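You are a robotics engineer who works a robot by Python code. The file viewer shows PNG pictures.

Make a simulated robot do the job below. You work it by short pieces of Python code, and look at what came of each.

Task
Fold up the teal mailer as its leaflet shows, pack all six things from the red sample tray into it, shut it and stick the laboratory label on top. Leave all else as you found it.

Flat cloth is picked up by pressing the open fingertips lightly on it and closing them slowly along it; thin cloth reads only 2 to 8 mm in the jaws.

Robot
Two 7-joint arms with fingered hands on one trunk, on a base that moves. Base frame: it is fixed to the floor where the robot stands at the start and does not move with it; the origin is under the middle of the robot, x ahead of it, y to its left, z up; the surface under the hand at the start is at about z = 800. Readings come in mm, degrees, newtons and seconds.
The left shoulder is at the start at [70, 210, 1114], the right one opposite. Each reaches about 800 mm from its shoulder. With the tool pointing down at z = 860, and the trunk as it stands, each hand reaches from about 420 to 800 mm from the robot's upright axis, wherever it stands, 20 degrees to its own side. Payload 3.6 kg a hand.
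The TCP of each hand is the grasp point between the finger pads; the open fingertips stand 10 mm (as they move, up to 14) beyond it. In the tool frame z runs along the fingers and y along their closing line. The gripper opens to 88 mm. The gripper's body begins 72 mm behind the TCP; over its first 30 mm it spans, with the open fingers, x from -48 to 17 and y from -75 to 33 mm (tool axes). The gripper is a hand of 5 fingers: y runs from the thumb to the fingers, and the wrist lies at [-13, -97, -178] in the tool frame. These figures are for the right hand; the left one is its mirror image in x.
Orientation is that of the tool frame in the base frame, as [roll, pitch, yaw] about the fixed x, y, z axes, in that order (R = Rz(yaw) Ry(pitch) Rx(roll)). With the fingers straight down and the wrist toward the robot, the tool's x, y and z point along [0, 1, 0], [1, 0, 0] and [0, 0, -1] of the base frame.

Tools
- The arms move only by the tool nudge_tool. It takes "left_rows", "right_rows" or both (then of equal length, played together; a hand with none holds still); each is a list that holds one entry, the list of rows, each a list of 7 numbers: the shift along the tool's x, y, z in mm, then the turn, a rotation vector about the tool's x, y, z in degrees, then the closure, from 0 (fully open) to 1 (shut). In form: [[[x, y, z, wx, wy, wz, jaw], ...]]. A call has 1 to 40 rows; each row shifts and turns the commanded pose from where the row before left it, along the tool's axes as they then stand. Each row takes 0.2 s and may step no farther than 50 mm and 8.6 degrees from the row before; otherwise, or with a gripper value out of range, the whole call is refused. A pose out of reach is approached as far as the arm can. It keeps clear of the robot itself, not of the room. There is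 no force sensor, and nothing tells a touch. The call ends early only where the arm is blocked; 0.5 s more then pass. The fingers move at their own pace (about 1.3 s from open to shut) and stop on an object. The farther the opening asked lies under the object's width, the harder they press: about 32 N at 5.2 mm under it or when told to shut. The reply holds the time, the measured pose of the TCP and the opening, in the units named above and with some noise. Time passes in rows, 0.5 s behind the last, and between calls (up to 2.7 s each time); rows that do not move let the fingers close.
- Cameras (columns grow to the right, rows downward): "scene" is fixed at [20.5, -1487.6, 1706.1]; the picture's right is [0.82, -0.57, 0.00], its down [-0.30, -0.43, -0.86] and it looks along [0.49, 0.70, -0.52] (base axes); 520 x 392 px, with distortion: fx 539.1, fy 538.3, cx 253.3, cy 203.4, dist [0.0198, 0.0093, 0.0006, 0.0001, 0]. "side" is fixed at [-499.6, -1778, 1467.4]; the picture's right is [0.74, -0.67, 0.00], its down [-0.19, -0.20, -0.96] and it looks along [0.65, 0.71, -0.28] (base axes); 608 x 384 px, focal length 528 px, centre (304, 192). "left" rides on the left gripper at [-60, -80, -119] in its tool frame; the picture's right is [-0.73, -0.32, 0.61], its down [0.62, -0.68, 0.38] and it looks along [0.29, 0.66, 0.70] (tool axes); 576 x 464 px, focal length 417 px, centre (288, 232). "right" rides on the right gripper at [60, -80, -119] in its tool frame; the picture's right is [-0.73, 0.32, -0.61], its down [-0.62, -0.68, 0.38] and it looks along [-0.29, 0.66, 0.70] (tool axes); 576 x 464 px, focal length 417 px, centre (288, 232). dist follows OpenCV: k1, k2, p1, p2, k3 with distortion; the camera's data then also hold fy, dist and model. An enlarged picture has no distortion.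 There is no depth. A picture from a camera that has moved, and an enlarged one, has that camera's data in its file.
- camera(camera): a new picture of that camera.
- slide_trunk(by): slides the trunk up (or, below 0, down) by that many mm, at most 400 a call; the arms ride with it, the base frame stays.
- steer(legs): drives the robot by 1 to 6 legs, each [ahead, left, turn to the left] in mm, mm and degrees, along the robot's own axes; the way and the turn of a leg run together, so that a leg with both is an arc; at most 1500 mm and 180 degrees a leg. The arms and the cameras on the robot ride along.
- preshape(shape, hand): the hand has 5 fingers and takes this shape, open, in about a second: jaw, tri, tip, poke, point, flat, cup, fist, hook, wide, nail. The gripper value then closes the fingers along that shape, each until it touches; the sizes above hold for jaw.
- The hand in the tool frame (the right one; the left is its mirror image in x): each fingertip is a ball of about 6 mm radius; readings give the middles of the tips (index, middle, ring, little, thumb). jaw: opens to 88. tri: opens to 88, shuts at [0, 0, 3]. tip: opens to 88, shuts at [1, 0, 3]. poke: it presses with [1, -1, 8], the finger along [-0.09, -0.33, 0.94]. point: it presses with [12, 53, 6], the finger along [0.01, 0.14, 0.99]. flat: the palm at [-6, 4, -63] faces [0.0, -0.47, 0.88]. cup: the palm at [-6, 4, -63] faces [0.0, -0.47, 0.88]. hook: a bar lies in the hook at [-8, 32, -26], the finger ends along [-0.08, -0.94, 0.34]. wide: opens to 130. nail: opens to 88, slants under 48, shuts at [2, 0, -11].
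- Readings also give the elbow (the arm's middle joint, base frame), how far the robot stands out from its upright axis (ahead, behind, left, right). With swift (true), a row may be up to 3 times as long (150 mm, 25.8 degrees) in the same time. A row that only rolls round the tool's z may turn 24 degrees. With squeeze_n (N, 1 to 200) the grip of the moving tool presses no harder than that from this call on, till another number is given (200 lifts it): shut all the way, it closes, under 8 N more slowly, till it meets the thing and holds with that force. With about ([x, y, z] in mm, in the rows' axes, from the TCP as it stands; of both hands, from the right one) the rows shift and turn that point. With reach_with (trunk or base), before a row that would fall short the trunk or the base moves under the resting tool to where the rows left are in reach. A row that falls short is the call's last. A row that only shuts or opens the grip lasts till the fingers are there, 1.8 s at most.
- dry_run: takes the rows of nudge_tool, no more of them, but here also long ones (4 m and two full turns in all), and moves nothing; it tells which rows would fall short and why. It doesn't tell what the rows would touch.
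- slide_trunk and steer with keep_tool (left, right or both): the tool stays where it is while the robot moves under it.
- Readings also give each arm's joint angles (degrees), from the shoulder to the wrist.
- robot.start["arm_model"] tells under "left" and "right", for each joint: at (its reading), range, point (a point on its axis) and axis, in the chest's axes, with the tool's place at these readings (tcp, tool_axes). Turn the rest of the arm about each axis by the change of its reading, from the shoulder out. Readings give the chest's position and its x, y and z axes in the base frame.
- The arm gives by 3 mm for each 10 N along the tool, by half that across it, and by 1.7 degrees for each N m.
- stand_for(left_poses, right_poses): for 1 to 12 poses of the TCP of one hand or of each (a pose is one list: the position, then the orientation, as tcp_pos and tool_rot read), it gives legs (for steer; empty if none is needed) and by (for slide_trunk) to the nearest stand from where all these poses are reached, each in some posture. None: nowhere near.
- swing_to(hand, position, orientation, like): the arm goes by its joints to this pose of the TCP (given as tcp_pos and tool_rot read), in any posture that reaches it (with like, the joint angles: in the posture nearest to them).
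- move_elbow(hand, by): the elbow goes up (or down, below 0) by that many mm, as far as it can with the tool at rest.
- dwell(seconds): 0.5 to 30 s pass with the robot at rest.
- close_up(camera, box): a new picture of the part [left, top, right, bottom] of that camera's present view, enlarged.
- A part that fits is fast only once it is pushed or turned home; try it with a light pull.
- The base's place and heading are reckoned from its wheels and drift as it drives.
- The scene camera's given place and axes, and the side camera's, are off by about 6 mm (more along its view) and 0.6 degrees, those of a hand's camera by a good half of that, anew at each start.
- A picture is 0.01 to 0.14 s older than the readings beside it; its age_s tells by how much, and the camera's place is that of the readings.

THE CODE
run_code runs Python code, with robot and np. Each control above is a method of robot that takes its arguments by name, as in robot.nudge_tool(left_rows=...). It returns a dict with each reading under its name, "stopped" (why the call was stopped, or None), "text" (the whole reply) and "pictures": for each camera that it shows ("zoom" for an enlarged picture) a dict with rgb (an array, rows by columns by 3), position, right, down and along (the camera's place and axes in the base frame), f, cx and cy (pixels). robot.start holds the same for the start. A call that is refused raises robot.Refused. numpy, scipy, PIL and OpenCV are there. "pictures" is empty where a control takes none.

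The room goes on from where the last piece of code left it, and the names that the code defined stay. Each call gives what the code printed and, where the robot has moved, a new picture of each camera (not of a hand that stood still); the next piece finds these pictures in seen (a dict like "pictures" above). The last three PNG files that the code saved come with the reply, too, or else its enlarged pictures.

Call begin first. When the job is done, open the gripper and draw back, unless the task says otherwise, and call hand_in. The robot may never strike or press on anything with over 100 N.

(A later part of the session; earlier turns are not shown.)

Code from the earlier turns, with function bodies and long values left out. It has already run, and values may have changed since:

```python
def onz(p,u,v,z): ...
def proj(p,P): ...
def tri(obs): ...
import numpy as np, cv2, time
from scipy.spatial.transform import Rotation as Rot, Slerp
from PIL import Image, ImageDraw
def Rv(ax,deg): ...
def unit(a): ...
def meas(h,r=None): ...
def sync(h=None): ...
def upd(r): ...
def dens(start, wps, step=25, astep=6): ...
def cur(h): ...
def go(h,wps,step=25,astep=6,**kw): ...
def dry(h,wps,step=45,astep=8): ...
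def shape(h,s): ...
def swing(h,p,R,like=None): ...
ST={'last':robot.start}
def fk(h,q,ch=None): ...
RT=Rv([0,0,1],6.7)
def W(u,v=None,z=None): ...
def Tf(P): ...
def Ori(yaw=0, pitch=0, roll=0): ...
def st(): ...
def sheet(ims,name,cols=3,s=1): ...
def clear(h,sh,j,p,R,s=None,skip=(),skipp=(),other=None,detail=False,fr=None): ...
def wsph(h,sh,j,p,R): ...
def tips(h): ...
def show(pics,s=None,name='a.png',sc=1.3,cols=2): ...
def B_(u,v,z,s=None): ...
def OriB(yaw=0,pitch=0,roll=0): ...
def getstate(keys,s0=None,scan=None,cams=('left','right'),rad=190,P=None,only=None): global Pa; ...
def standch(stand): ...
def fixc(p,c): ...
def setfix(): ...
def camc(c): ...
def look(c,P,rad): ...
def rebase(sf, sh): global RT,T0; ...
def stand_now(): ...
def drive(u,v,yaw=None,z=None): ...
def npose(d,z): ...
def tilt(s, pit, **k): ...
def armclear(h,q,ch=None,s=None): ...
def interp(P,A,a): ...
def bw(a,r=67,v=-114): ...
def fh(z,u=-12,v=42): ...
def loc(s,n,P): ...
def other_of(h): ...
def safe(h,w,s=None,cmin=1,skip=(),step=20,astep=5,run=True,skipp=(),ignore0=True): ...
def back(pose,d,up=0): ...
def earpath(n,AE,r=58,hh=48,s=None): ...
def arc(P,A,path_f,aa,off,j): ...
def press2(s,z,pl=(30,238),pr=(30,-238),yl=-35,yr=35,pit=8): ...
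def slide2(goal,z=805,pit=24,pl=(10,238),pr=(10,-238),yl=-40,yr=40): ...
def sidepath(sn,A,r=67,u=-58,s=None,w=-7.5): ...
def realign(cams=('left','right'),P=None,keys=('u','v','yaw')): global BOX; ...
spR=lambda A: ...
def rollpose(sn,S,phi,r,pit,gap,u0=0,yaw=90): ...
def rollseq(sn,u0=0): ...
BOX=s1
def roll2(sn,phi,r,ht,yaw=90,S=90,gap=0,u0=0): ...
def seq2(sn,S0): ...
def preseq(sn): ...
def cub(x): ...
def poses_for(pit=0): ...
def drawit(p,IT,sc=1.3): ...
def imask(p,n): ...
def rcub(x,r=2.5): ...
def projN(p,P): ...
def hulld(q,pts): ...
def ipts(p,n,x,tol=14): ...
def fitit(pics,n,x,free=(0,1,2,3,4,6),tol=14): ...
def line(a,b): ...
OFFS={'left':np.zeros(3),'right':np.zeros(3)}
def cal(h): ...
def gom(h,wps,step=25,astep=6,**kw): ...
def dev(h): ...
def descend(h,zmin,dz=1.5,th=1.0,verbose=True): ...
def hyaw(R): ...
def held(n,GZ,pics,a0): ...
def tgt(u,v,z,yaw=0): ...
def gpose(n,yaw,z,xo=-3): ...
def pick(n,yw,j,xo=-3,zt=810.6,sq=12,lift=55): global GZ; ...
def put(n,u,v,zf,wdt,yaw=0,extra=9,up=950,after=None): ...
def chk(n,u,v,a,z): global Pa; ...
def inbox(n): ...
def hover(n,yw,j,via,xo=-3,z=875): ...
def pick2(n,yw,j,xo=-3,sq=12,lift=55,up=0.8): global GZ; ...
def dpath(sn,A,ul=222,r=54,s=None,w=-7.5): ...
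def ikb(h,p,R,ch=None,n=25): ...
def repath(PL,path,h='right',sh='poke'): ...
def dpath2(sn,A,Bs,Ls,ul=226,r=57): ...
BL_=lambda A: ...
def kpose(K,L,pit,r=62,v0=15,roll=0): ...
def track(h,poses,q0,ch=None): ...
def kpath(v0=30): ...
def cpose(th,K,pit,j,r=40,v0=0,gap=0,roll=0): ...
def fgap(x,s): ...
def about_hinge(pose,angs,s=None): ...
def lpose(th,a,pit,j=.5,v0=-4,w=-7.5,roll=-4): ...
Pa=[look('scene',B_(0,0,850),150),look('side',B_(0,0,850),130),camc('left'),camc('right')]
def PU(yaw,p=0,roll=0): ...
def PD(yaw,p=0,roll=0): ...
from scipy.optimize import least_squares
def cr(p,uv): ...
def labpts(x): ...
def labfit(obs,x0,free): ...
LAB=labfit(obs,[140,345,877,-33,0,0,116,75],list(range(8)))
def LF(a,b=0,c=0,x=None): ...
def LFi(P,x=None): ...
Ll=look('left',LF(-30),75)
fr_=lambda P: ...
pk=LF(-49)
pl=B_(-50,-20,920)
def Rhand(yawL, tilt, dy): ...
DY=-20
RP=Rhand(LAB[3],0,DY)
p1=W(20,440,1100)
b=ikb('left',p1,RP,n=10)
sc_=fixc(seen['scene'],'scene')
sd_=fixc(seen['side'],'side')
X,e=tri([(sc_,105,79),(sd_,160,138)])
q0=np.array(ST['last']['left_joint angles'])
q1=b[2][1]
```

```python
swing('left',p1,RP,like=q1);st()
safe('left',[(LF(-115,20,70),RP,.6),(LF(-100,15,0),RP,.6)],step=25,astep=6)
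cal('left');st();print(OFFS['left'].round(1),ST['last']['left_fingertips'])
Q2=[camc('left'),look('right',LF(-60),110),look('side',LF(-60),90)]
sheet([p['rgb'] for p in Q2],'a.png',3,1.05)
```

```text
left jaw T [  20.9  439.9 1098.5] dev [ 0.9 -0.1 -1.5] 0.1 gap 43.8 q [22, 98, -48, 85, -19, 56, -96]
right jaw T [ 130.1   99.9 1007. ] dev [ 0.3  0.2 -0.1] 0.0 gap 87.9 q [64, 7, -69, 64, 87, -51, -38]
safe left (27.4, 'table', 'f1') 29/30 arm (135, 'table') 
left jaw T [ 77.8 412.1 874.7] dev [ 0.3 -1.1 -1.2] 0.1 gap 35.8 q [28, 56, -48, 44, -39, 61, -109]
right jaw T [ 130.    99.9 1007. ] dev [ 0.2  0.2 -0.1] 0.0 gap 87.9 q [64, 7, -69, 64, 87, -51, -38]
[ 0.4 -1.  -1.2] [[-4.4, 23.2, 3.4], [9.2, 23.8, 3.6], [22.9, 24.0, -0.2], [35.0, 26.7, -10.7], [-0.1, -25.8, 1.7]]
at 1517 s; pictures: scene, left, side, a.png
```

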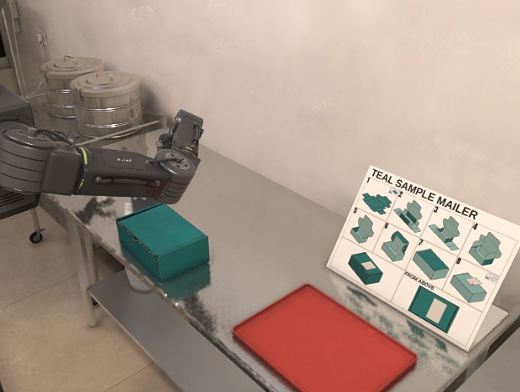

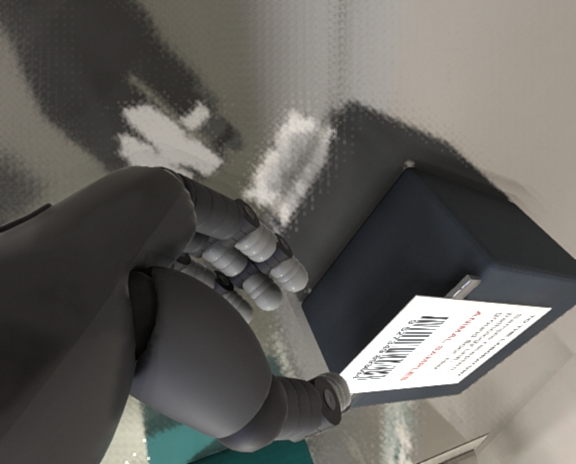

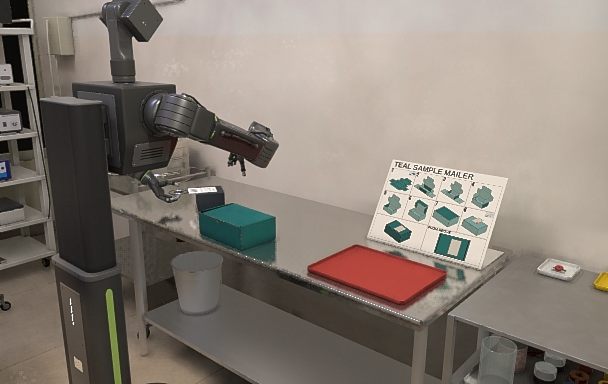

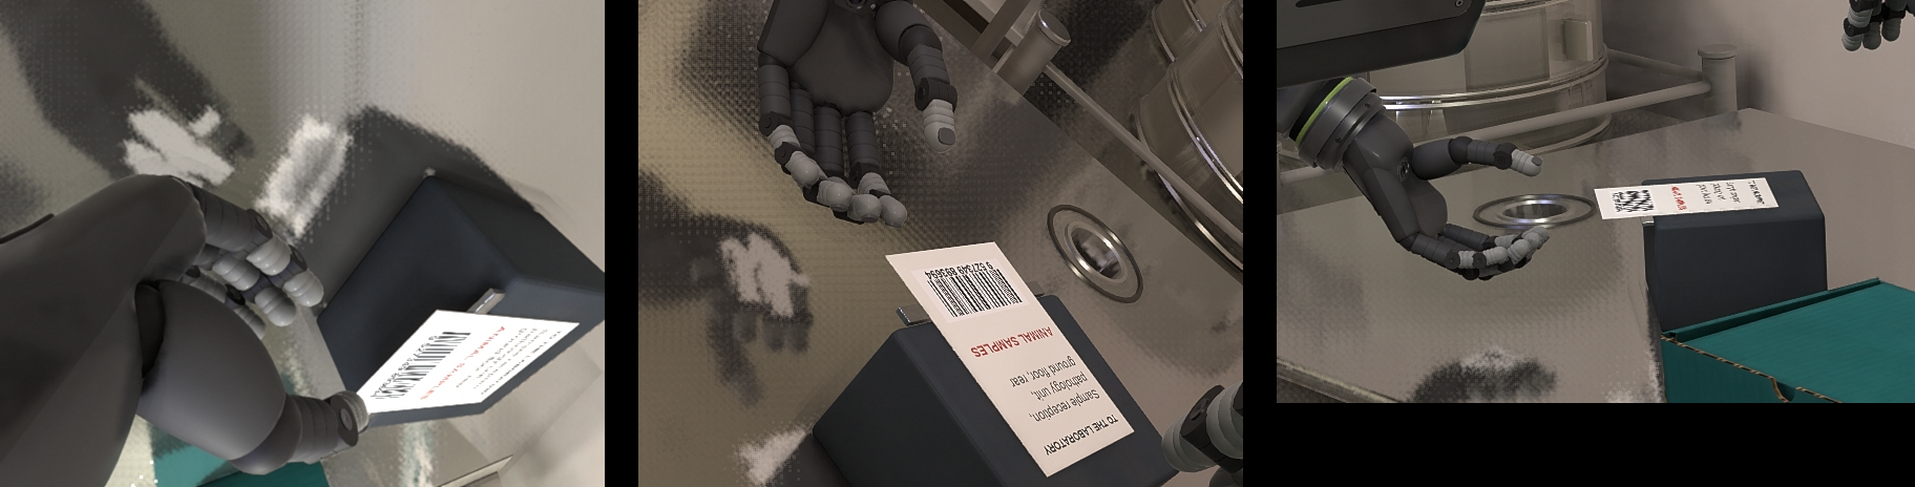

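```python
def labdraw(p,x=None,sc=1,extra=()):
    im=Image.fromarray(np.asarray(p['rgb'])).resize((int(p['rgb'].shape[1]*sc),int(p['rgb'].shape[0]*sc)),Image.LANCZOS);d=ImageDraw.Draw(im)
    for X,col in [(LAB if x is None else x,(255,0,0))]+[(e,(0,255,0)) for e in extra]:
        P=labpts(X)
        for i in range(4):
            for t in np.linspace(0,1,25):
                u,v=(proj(p,P[i]+(P[(i+1)%4]-P[i])*t)+.5)*sc;d.ellipse([u-1,v-1,u+1,v+1],fill=col)
    return np.array(im)
from scipy.ndimage import map_coordinates,gaussian_filter
def labedges(p,x,rad=5.,n=16):
    g=gaussian_filter(np.asarray(p['rgb']).astype(float).min(2),.8);P=labpts(x);out=[];H,Wi=g.shape;c=proj(p,P.mean(0))
    for i in range(4):
        for t in np.linspace(.06,.94,n):
            X=P[i]+(P[(i+1)%4]-P[i])*t;a=proj(p,X);tv=unit(proj(p,X+unit(P[(i+1)%4]-P[i]))-a);nv=np.array([-tv[1],tv[0]])
            if nv@(a-c)<0:nv=-nv
            r=rad*p['f']/((X-p['position'])@p['along']);s=np.arange(-r,r,.25);q=a+s[:,None]*nv
            if q.min()<2 or q[:,0].max()>Wi-3 or q[:,1].max()>H-3: continue
            pr=map_coordinates(g,[q[:,1],q[:,0]],order=1);dp=-np.gradient(pr)*4;hi=np.percentile(g[g>np.percentile(g,90)],50)
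            cand=[k for k in range(6,len(s)-6) if dp[k]>=dp[k-1] and dp[k]>dp[k+1] and dp[k]>12 and pr[max(0,k-10)]>.75*hi]
            if cand: k=cand[-1] if dp[cand[-1]]>.5*dp[cand].max() else cand[int(np.argmax(dp[cand]))];out.append((i,q[k]))
    return out
def labauto(pics,x0,free,rads=(6,3,2)):
    x0=np.array(x0,float)
    for rad in rads:
        E=[labedges(p,x0,rad) for p in pics]
        def f(y):
            x=x0.copy();x[free]=y;P=labpts(x);o=[]
            for p,e in zip(pics,E):
                uv=proj(p,P);d=((P.mean(0)-p['position'])@p['along']);w=(d/p['f'])*(1 if d<600 else .5)
                for i,q in e:
                    tv=unit(uv[(i+1)%4]-uv[i]);o.append((tv[0]*(q-uv[i])[1]-tv[1]*(q-uv[i])[0])*w)
            return np.array(o)
        r=least_squares(f,x0[free],loss='cauchy',f_scale=.4);x0[free]=r.x
    print('lab',x0.round(1),'n',[len(e) for e in E],'med',np.median(np.abs(r.fun)).round(2));return x0
xl=labauto([Q2[0]],[*LAB[:4],0,0,*LAB[6:]],[0,1,2,3])
xr=labauto([Q2[1]],[*LAB[:4],0,0,*LAB[6:]],[0,1,2,3])
xa=labauto(Q2+[Ll],LAB,list(range(8)))
sheet([labdraw(p,xl,1.1) for p in Q2],'a.png',3,1)
```

```text
lab [152.7 344.4 878.1 -33.1   0.    0.  114.9  76.6] n [57] med 0.1
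lab [152.7 346.1 875.9 -32.9   0.    0.  114.9  76.6] n [64] med 0.14
lab [151.9 345.4 875.4 -33.    0.   -0.2 115.1  76.3] n [9, 54, 46, 63] med 0.13
at 1517 s; pictures: none, as the robot has not moved
```

```python
LAB=np.array([152.5,345.2,877.,-33.1,0,0,115,76.3])
RP=Rhand(LAB[3],0,DY)
PIN=np.array([1.,0,3])
pk=LF(-45.5,0,0.3)-RP@PIN
print(clear('left','jaw',.6,pk,RP,detail=True))
gom('left',[(pk+RP@[0,0,-20],RP,None),(pk,RP,None)],8,3)
gom('left',[(pk,RP,.8)],8,3);upd(robot.dwell(seconds=.6))
print(dev('left').round(1),np.array([LFi(t) for t in tips('left')]).round(1))
Q3=[look('left',LF(-40),70),look('right',LF(-50),60),look('side',LF(-50),60)]
sheet([labdraw(p,LAB,1.1) for p in Q3],'a.png',3,1)
```

```text
[(11.4, 'disp', 'tip0'), (11.6, 'bar', 'tip0'), (14.3, 'label', 'tip0'), (28.8, 'table', 'f1')]
[1.2 0.6 0.5] [[-43.1   6.5 -14.2]
 [-47.4  -6.4 -14.2]
 [-55.  -18.1 -15.2]
 [-68.4 -26.2 -16.6]
 [-45.9   2.2  15.8]]
at 1522 s; pictures: scene, left, side
```

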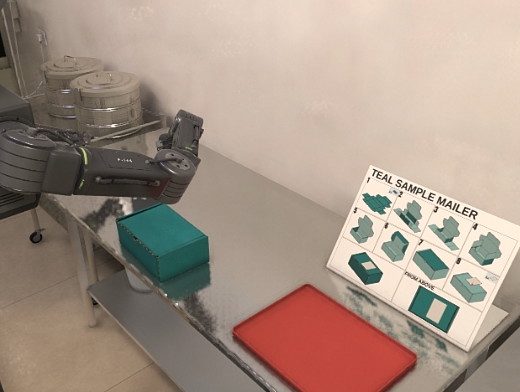

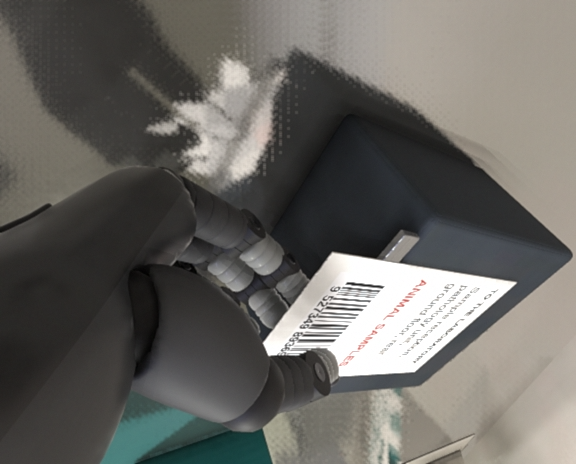

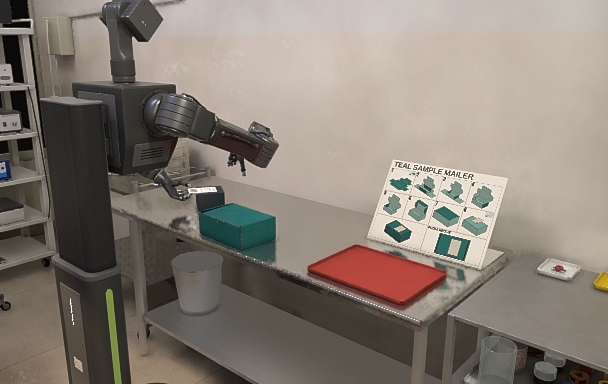

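```python
def tipdraw(im,p,h,sc):
    I=Image.fromarray(im);d=ImageDraw.Draw(I)
    for t in tips(h):
        u,v=(proj(p,t)+.5)*sc;r=6*p['f']/((t-p['position'])@p['along'])*sc;d.ellipse([u-r,v-r,u+r,v+r],outline=(0,255,0))
    return np.array(I)
sheet([tipdraw(labdraw(p,LAB,1.4),p,'left',1.4) for p in Q3],'a.png',2,1)
```

```text
at 1522 s; pictures: a.png
```

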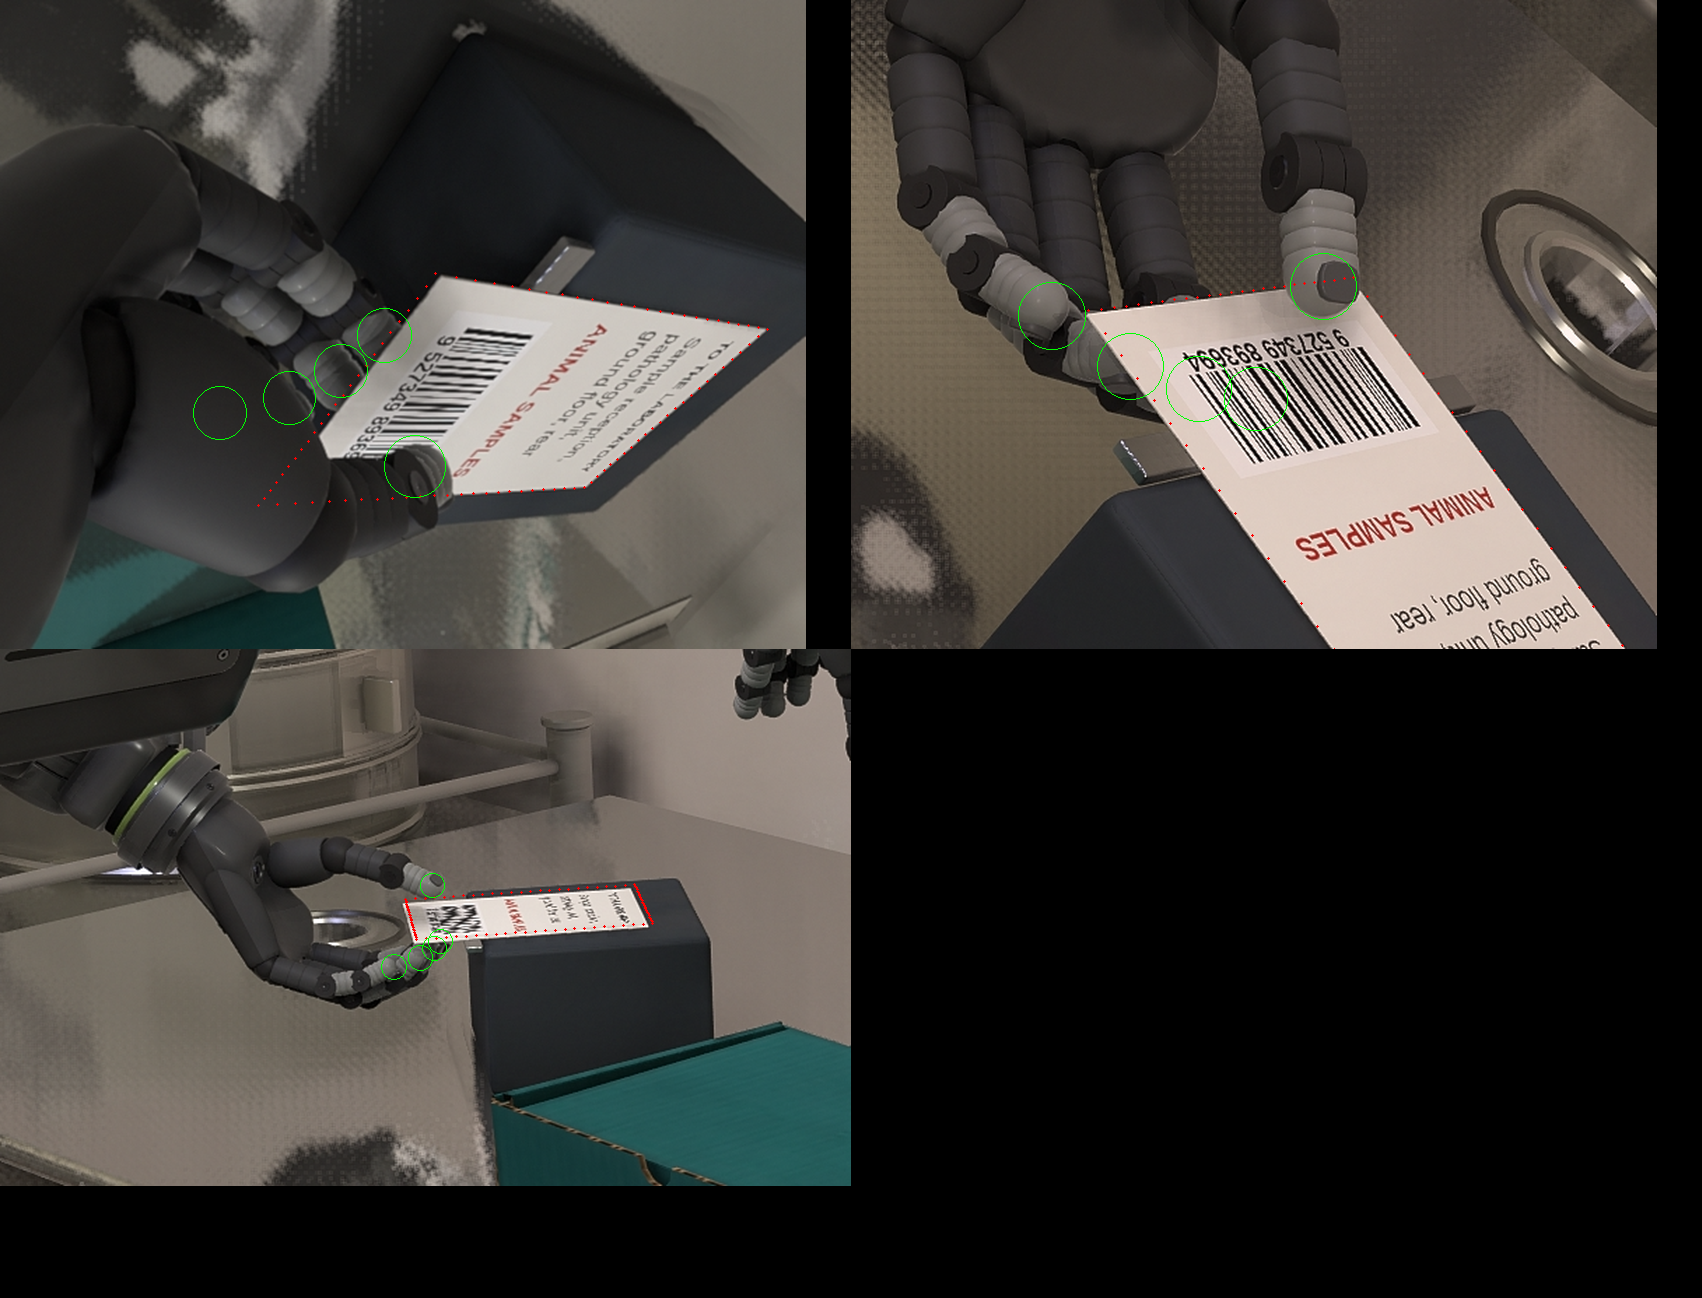

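```python
pk=pk-np.array([0,0,1.5])
gom('left',[(pk,RP,.8)],8,3)
go('left',[(None,None,.9)],squeeze_n=10)
go('left',[(None,None,1.)],squeeze_n=10);upd(robot.dwell(seconds=1))
print(dev('left').round(1),np.array([LFi(t) for t in tips('left')]).round(1),ST['last']['left_finger_gap'])
print(ST['last']['text'][:900])
Q3=[look('left',LF(-10),80),look('right',LF(-20),85),look('side',LF(-30),70)]
sheet([tipdraw(labdraw(p,LAB,1.4),p,'left',1.4) for p in Q3],'a.png',2,1)
```

```text
[-0.2  0.8  0.1] [[-45.    5.7  -5.3]
 [-48.8  -7.7  -4. ]
 [-55.8 -20.1  -3.2]
 [-70.  -27.   -2.3]
 [-47.    1.1   4.2]] 0.3
t: 1525.4
left_tcp_pos: [573.5, 111.4, 875.9]
left_tool_rot: [-90.0, 0.1, -136.4]
left_finger_gap: 0.3
left_shape: jaw
left_fingertips: [[-4.2, 4.2, 2.3], [9.7, 2.9, 3.3], [23.7, 2.1, 1.0], [35.1, 1.1, -9.9], [0.8, -5.3, 2.0]]
left_joint angles: [32.0, 53.2, -50.5, 46.4, -42.9, 55.7, -103.1]
left_elbow: [216.6, 114.4, 1125.9]
right_tcp_pos: [623.1, -159.2, 1007.8]
right_tool_rot: [168.1, 0.3, 176.8]
right_finger_gap: 87.9
right_shape: jaw
right_fingertips: [[5.3, 49.8, 3.3], [-8.8, 49.9, 2.8], [-22.3, 50.0, 0.4], [-36.3, 48.3, -15.7], [0.5, -50.2, 1.3]]
right_joint angles: [64.4, 7.0, -69.4, 64.2, 87.0, -51.0, -37.9]
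right_elbow: [449.6, -528.7, 1160.9]
trunk travel left (down, up): [-822.0, 118.0]
robot x, y, heading: [76.8, -349.4, 6.4]
stands out: [619.0, 267.0, 593.0, 294.0]
chest position: [78.2, -347.8, 1285.5]
chest axes: [[0.9932, 0.1164, -0.0029], [-0.1164, 0.9932, -0.0016], [0.
at 1525 s; pictures: scene, left, side, a.png
```

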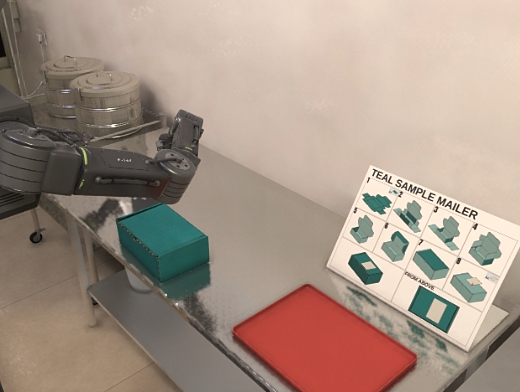

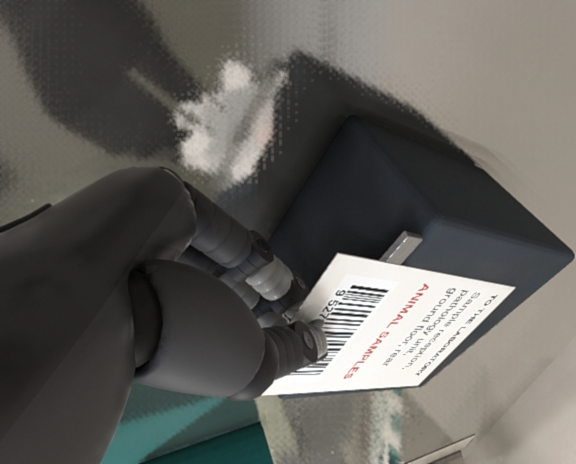

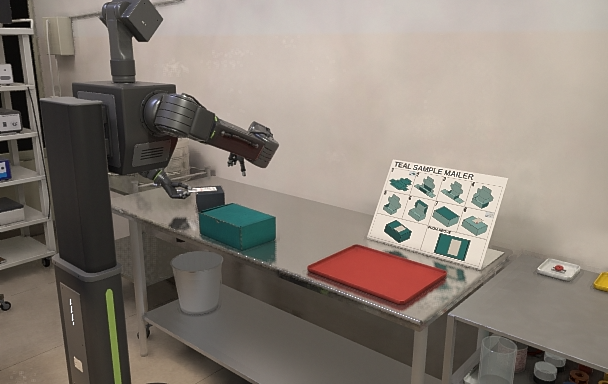

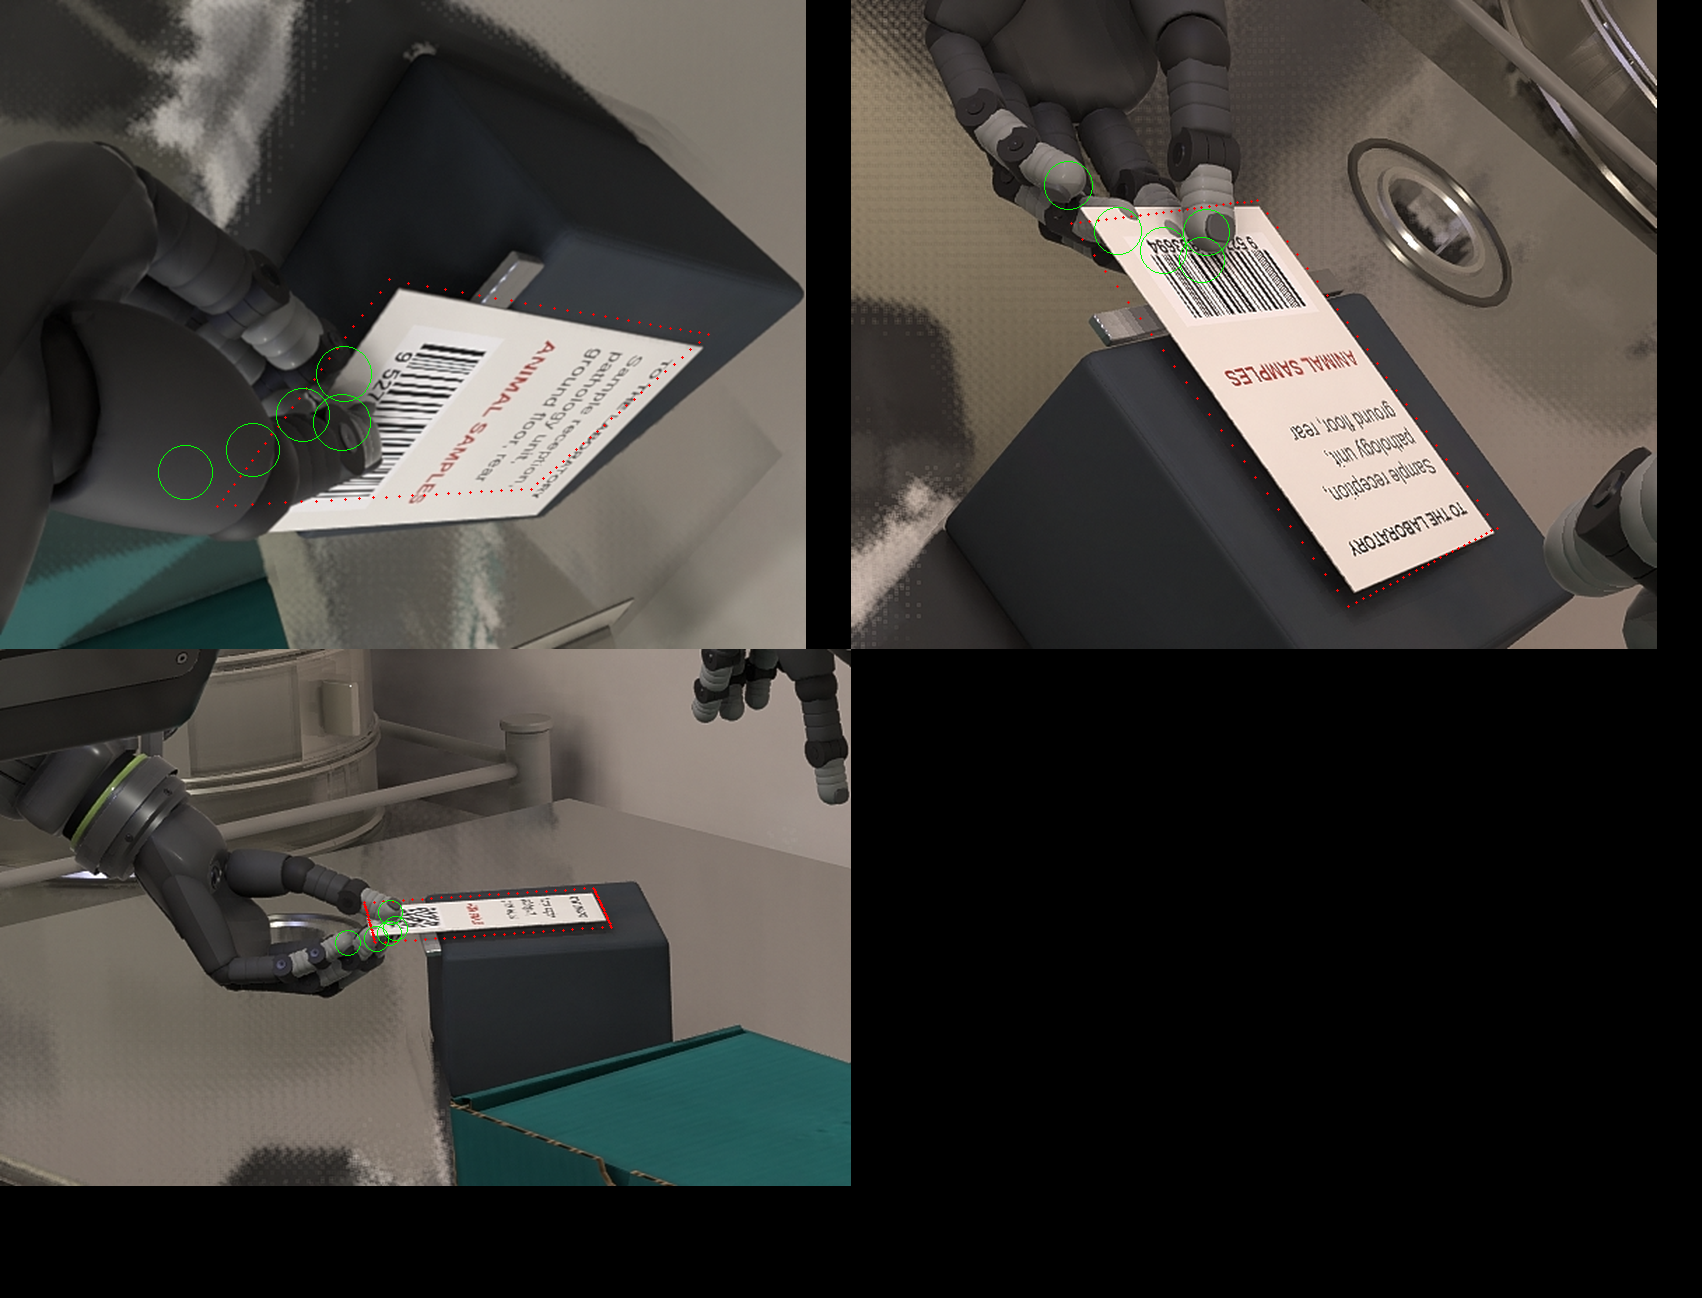

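```python
gom('left',[(pk+LF(-3,0,8)-LF(0),RP,None,3),(pk+LF(-15,0,45)-LF(0),RP,None,8)],8,3);upd(robot.dwell(seconds=1))
print(dev('left').round(1),ST['last']['left_finger_gap'],ST['last']['left_fingertips'])
Q3=[look('left',LF(-20,0,45),80),look('right',LF(-20,0,45),85),look('side',LF(-20,0,35),70)]
x0=LAB.copy();x0[:3]=Tf(LF(-15,0,46));x0[5]=-7
x1=labauto(Q3[:2],x0,[0,1,2,3,4,5],rads=(9,5,3,2))
sheet([labdraw(p,x1,1.4) for p in Q3],'a.png',2,1)
```

```text
[0.6 0.3 3.4] 0.3 [[-4.6, 5.0, 3.2], [9.3, 3.5, 2.2], [24.0, 0.2, -0.4], [35.1, 1.1, -9.9], [-0.6, -4.6, 2.3]]
lab [138.1 349.4 926.3 -34.6   1.1 -12.1 115.   76.3] n [48, 50] med 0.23
at 1529 s; pictures: scene, left, side, a.png
```

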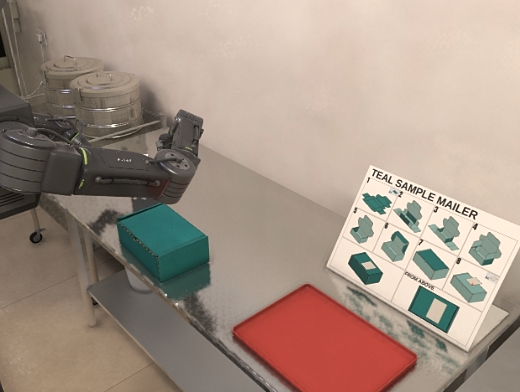

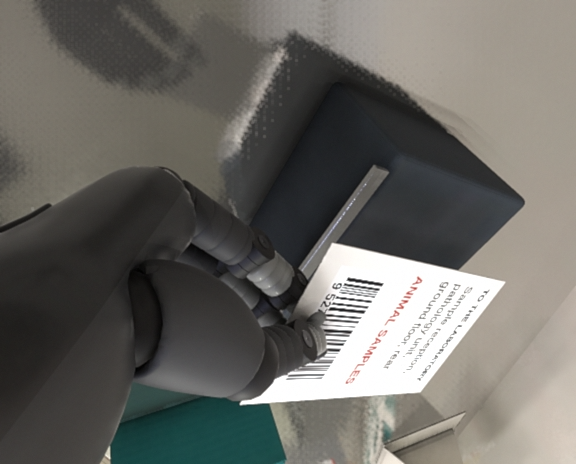

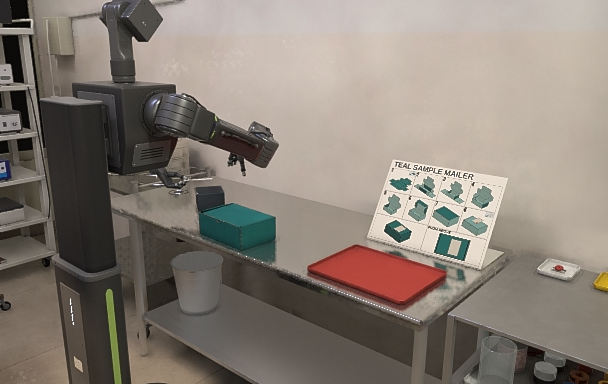

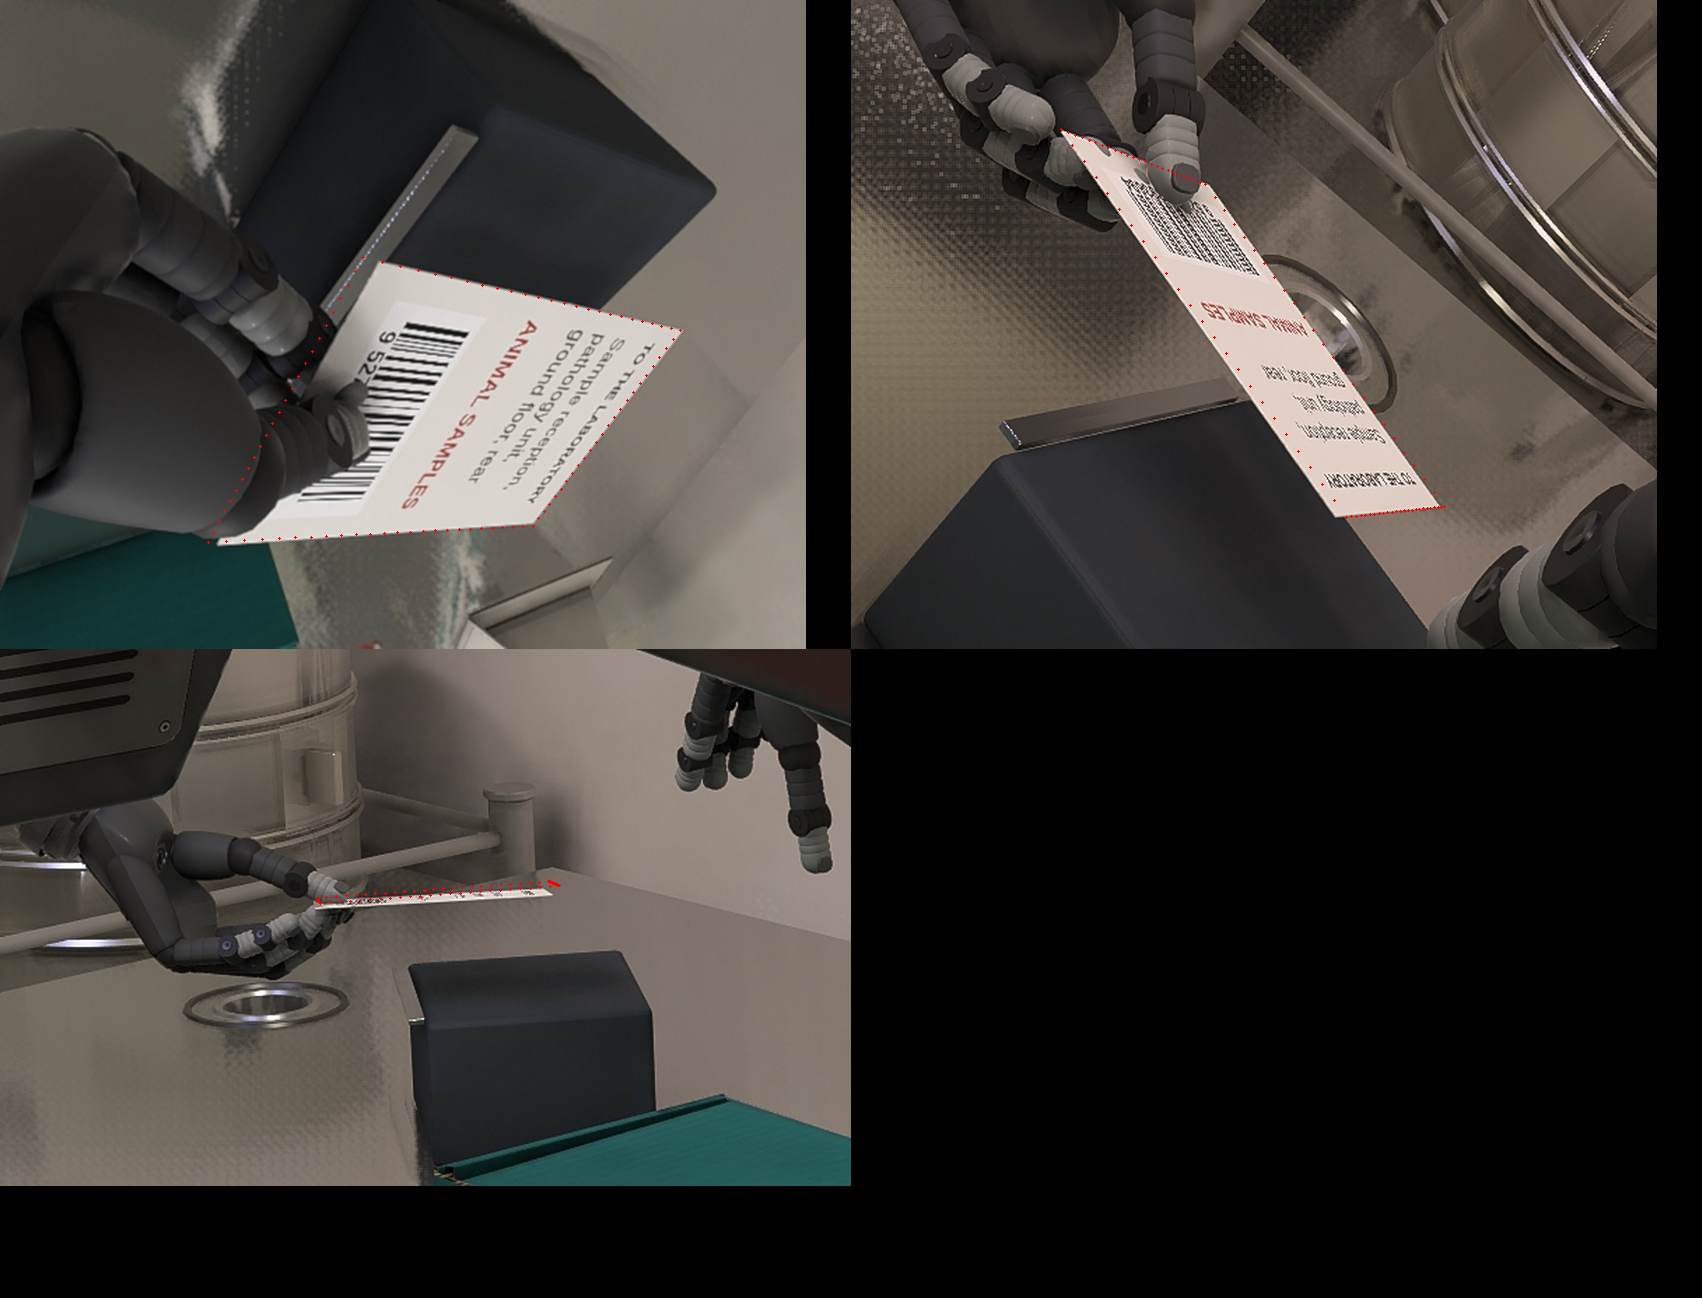

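```python
def labR(x): return RT@Rv([0,0,1],x[3])@Rv([0,1,0],-x[4])@Rv([1,0,0],x[5])
def inhand(x):
    p,R=meas('left');return R.T@(W(*x[:3])-p),R.T@labR(x)
def labnow(IH,pose=None):
    p,R=pose or meas('left');c=p+R@IH[0];M=RT.T@R@IH[1];e=Rot.from_matrix(M).as_euler('ZYX',degrees=True)
    return np.r_[Tf(c),e[0],-e[1],e[2],LAB[6:]]
IH=inhand(x1);print(IH[0].round(1),labnow(IH).round(1))
TU,TV=-1.,-20.
def labtarget(tilt,h,du=0,dv=0,dyaw=0,zl=886.):
    # far edge at its place on the lid, h above it, label sloping up to the front by tilt
    R=RT@Rv([0,0,1],BOX['yaw']+dyaw)@Rv([0,1,0],tilt);far=B_(TU+57.5+du,TV+dv,zl+h)
    return far-R@[57.5,0,0],R
def handfor(c,Rl,IH):
    R=Rl@IH[1].T;return c-R@IH[0],R
for t in (18,20,22,24):
    p,R=handfor(*labtarget(t,0),IH);print(t,Tf(p).round(),clear('left','jaw',1,p,R,detail=True)[:3])
p,R=handfor(*labtarget(21,0),IH)
for sz in (1300,1345,1395):
    ch=standch([-434,-25,sz,0]);c=ikb('left',p,R,ch,n=10);d=ikb('right',B_(47,-20,893),OriB(90,0),ch,n=6)
    print(sz,[(round(m),q.round().astype(int).tolist()) for m,q in c[:2]],[(round(m),q.round().astype(int).tolist()) for m,q in d[:1]])
safe('right',[(B_(110,-160,1010),OriB(80,5),None)],step=35)
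shape('right','tip');st()
```

```text
[-9.8 -2.1 47.8] [138.1 349.4 926.3 -34.6   1.1 -12.1 115.   76.3]
18 [-37. -39. 919.] [(3.7, 'F', 'f1'), (7.5, 'K', 'f1'), (7.5, 'L', 'f1')]
20 [-36. -39. 922.] [(8.4, 'F', 'f1'), (11.7, 'K', 'f1'), (11.7, 'L', 'f1')]
22 [-35. -39. 926.] [(13.2, 'F', 'f1'), (16.0, 'K', 'f1'), (16.0, 'L', 'f1')]
24 [-33. -39. 929.] [(18.0, 'F', 'f1'), (20.5, 'K', 'f1'), (20.5, 'L', 'f1')]
1300 [(15, [86, 8, -131, 118, 33, -66, -70]), (9, [78, 14, -123, 118, 30, -72, -80])] [(41, [72, 27, -106, 80, 108, -34, -50])]
1345 [(12, [71, 13, -125, 111, 25, -69, -81]), (6, [55, 21, -108, 111, 19, -75, -98])] [(44, [65, 24, -103, 72, 108, -34, -57])]
1395 [(17, [64, 12, -126, 102, 20, -64, -81]), (12, [49, 19, -108, 102, 14, -69, -98])] [(43, [55, 20, -94, 61, 106, -37, -66])]
safe right (108.5, 'L', 'tip4') 0/37 arm (230, 'IR') 
left jaw T [101.3 381.2 924.4] dev [ 0.7 -1.1  2.4] 0.1 gap 0.3 q [29, 63, -50, 60, -42, 53, -97]
right tip T [ 109.2 -190.3 1011.1] dev [-0.9  1.1  1.1] 0.5 gap 88.0 q [58, 46, -62, 85, 100, -64, -52]
at 1532 s; pictures: scene, right, left, side
```

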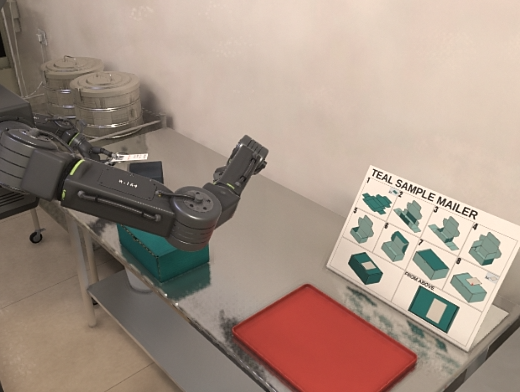

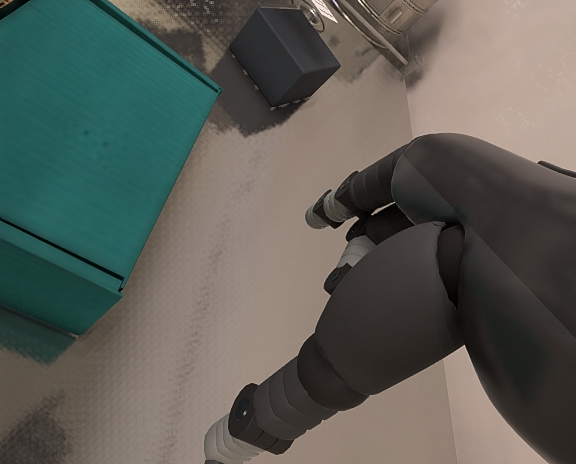

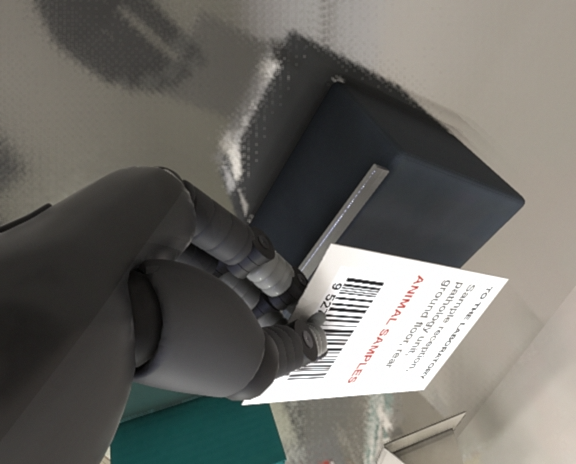

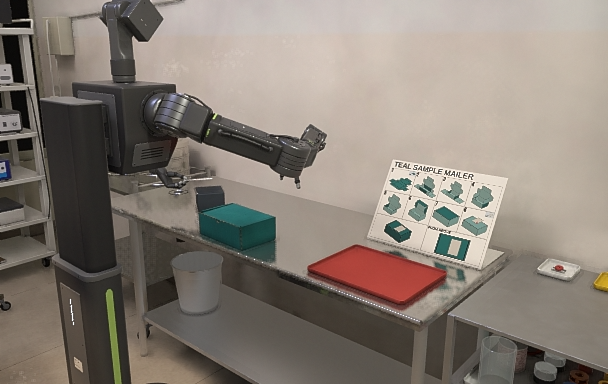

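```python
upd(robot.slide_trunk(by=float(1390-stand_now()[2])));upd(robot.dwell(seconds=.5));sync();print(stand_now())
p,R=handfor(*labtarget(21,45),IH)
pm,Rm=handfor(*labtarget(12,75,du=25,dv=170,dyaw=-14),IH)
path=dens(cur('left'),[(pm,Rm,None),(p,R,None)],25,5)
m,E,qs=track('left',path,ST['last']['left_joint angles']);print(m,E,qs[-1].round())
print(dry('left',[(pm,Rm),(p,R),handfor(*labtarget(21,0),IH)])[:400])
safe('left',[(pm,Rm,None),(p,R,None)],step=20,astep=4,skipp=())
upd(robot.dwell(seconds=.5));st()
```

```text
[-433.2  -24.4 1389.1   -0.1]
2 33.3 [  75.   11. -129.  111. -154.   67.  105.]
every row is in reach
left fingertips at the last pose, as now bent (base frame): [[477.0, -311.0, 919.0], [473.0, -325.0, 920.0], [469.0, -338.0, 922.0], [456.0, -347.0, 925.0], [479.0, -318.0, 928.0]]
safe left (55.8, 'F', 'f1') 56/57 arm (219, 'F') 
left jaw T [-34.8 -38.5 969.7] dev [0.5 0.2 0.7] 0.3 gap 0.3 q [62, 19, -114, 112, 21, -74, -91]
right tip T [ 110.6 -191.1 1113.3] dev [-0.5 -0.7  1.6] 0.0 gap 88.0 q [59, 46, -62, 85, 101, -64, -52]
at 1542 s; pictures: scene, right, left, side
```

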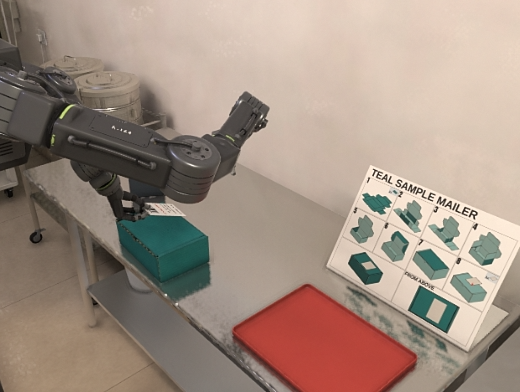

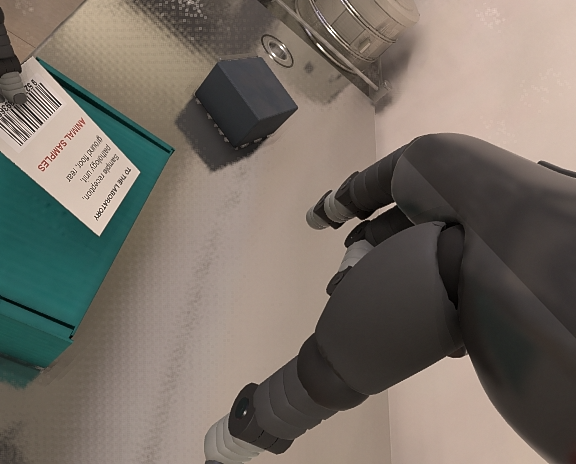

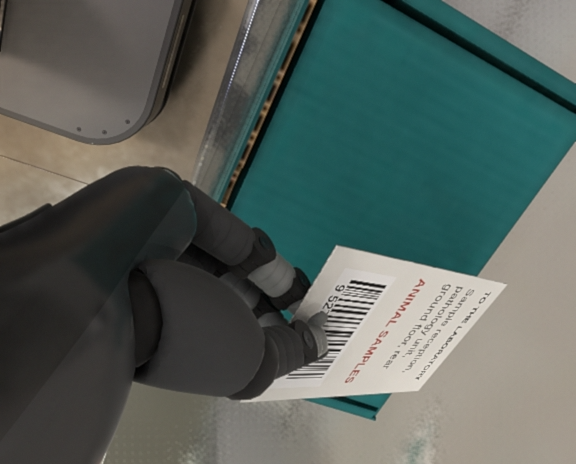

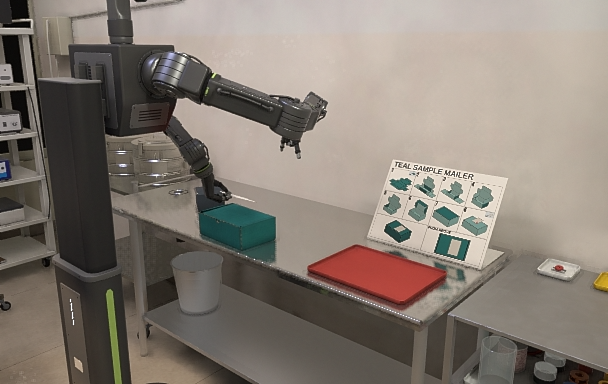

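```python
safe('right',[(B_(75,-90,990),OriB(90,0),.55)],step=30)
cal('right');cal('left');st();print(ST['last']['right_fingertips'])
sb=getstate(['u','v','yaw','L'],BOX,rad=160,P=B_(0,0,880))
x2=labauto([Pa[0],Pa[2],Pa[3]],labnow(IH),[0,1,2,3,4,5],rads=(6,3,2));print(labnow(IH).round(1))
ims=[]
for p in Pa:
    q=dict(p);q['rgb']=labdraw(p,x2,1);ims.append(q)
show(ims,sb,'a.png')
```

```text
safe right (94.8, 'IR', 'tip4') 18/19 arm (251, 'SR') 
left jaw T [-34.8 -38.2 969.8] dev [0.6 0.5 0.8] 0.3 gap 0.3 q [62, 19, -114, 112, 21, -74, -91]
right tip T [  78.8 -120.3  991.4] dev [ 0.4 -0.4  1.4] 0.5 gap 39.2 q [51, 34, -69, 78, 90, -58, -57]
[[-0.2, 24.7, 3.2], [-6.9, -3.5, -38.6], [-21.4, -6.1, -46.3], [-31.1, -7.2, -50.6], [1.0, -26.3, 2.0]]
{'u': 6.55, 'v': -29.21, 'yaw': -2.67, 'L': 90.67} 1860
lab [  7.3 -43.7 952.3  -2.2 -22.8   2.3 115.   76.3] n [26, 46, 51] med 0.2
[ 10.  -46.2 952.2  -2.9 -21.2  -0.  115.   76.3]
at 1545 s; pictures: scene, right, side, a.png
```

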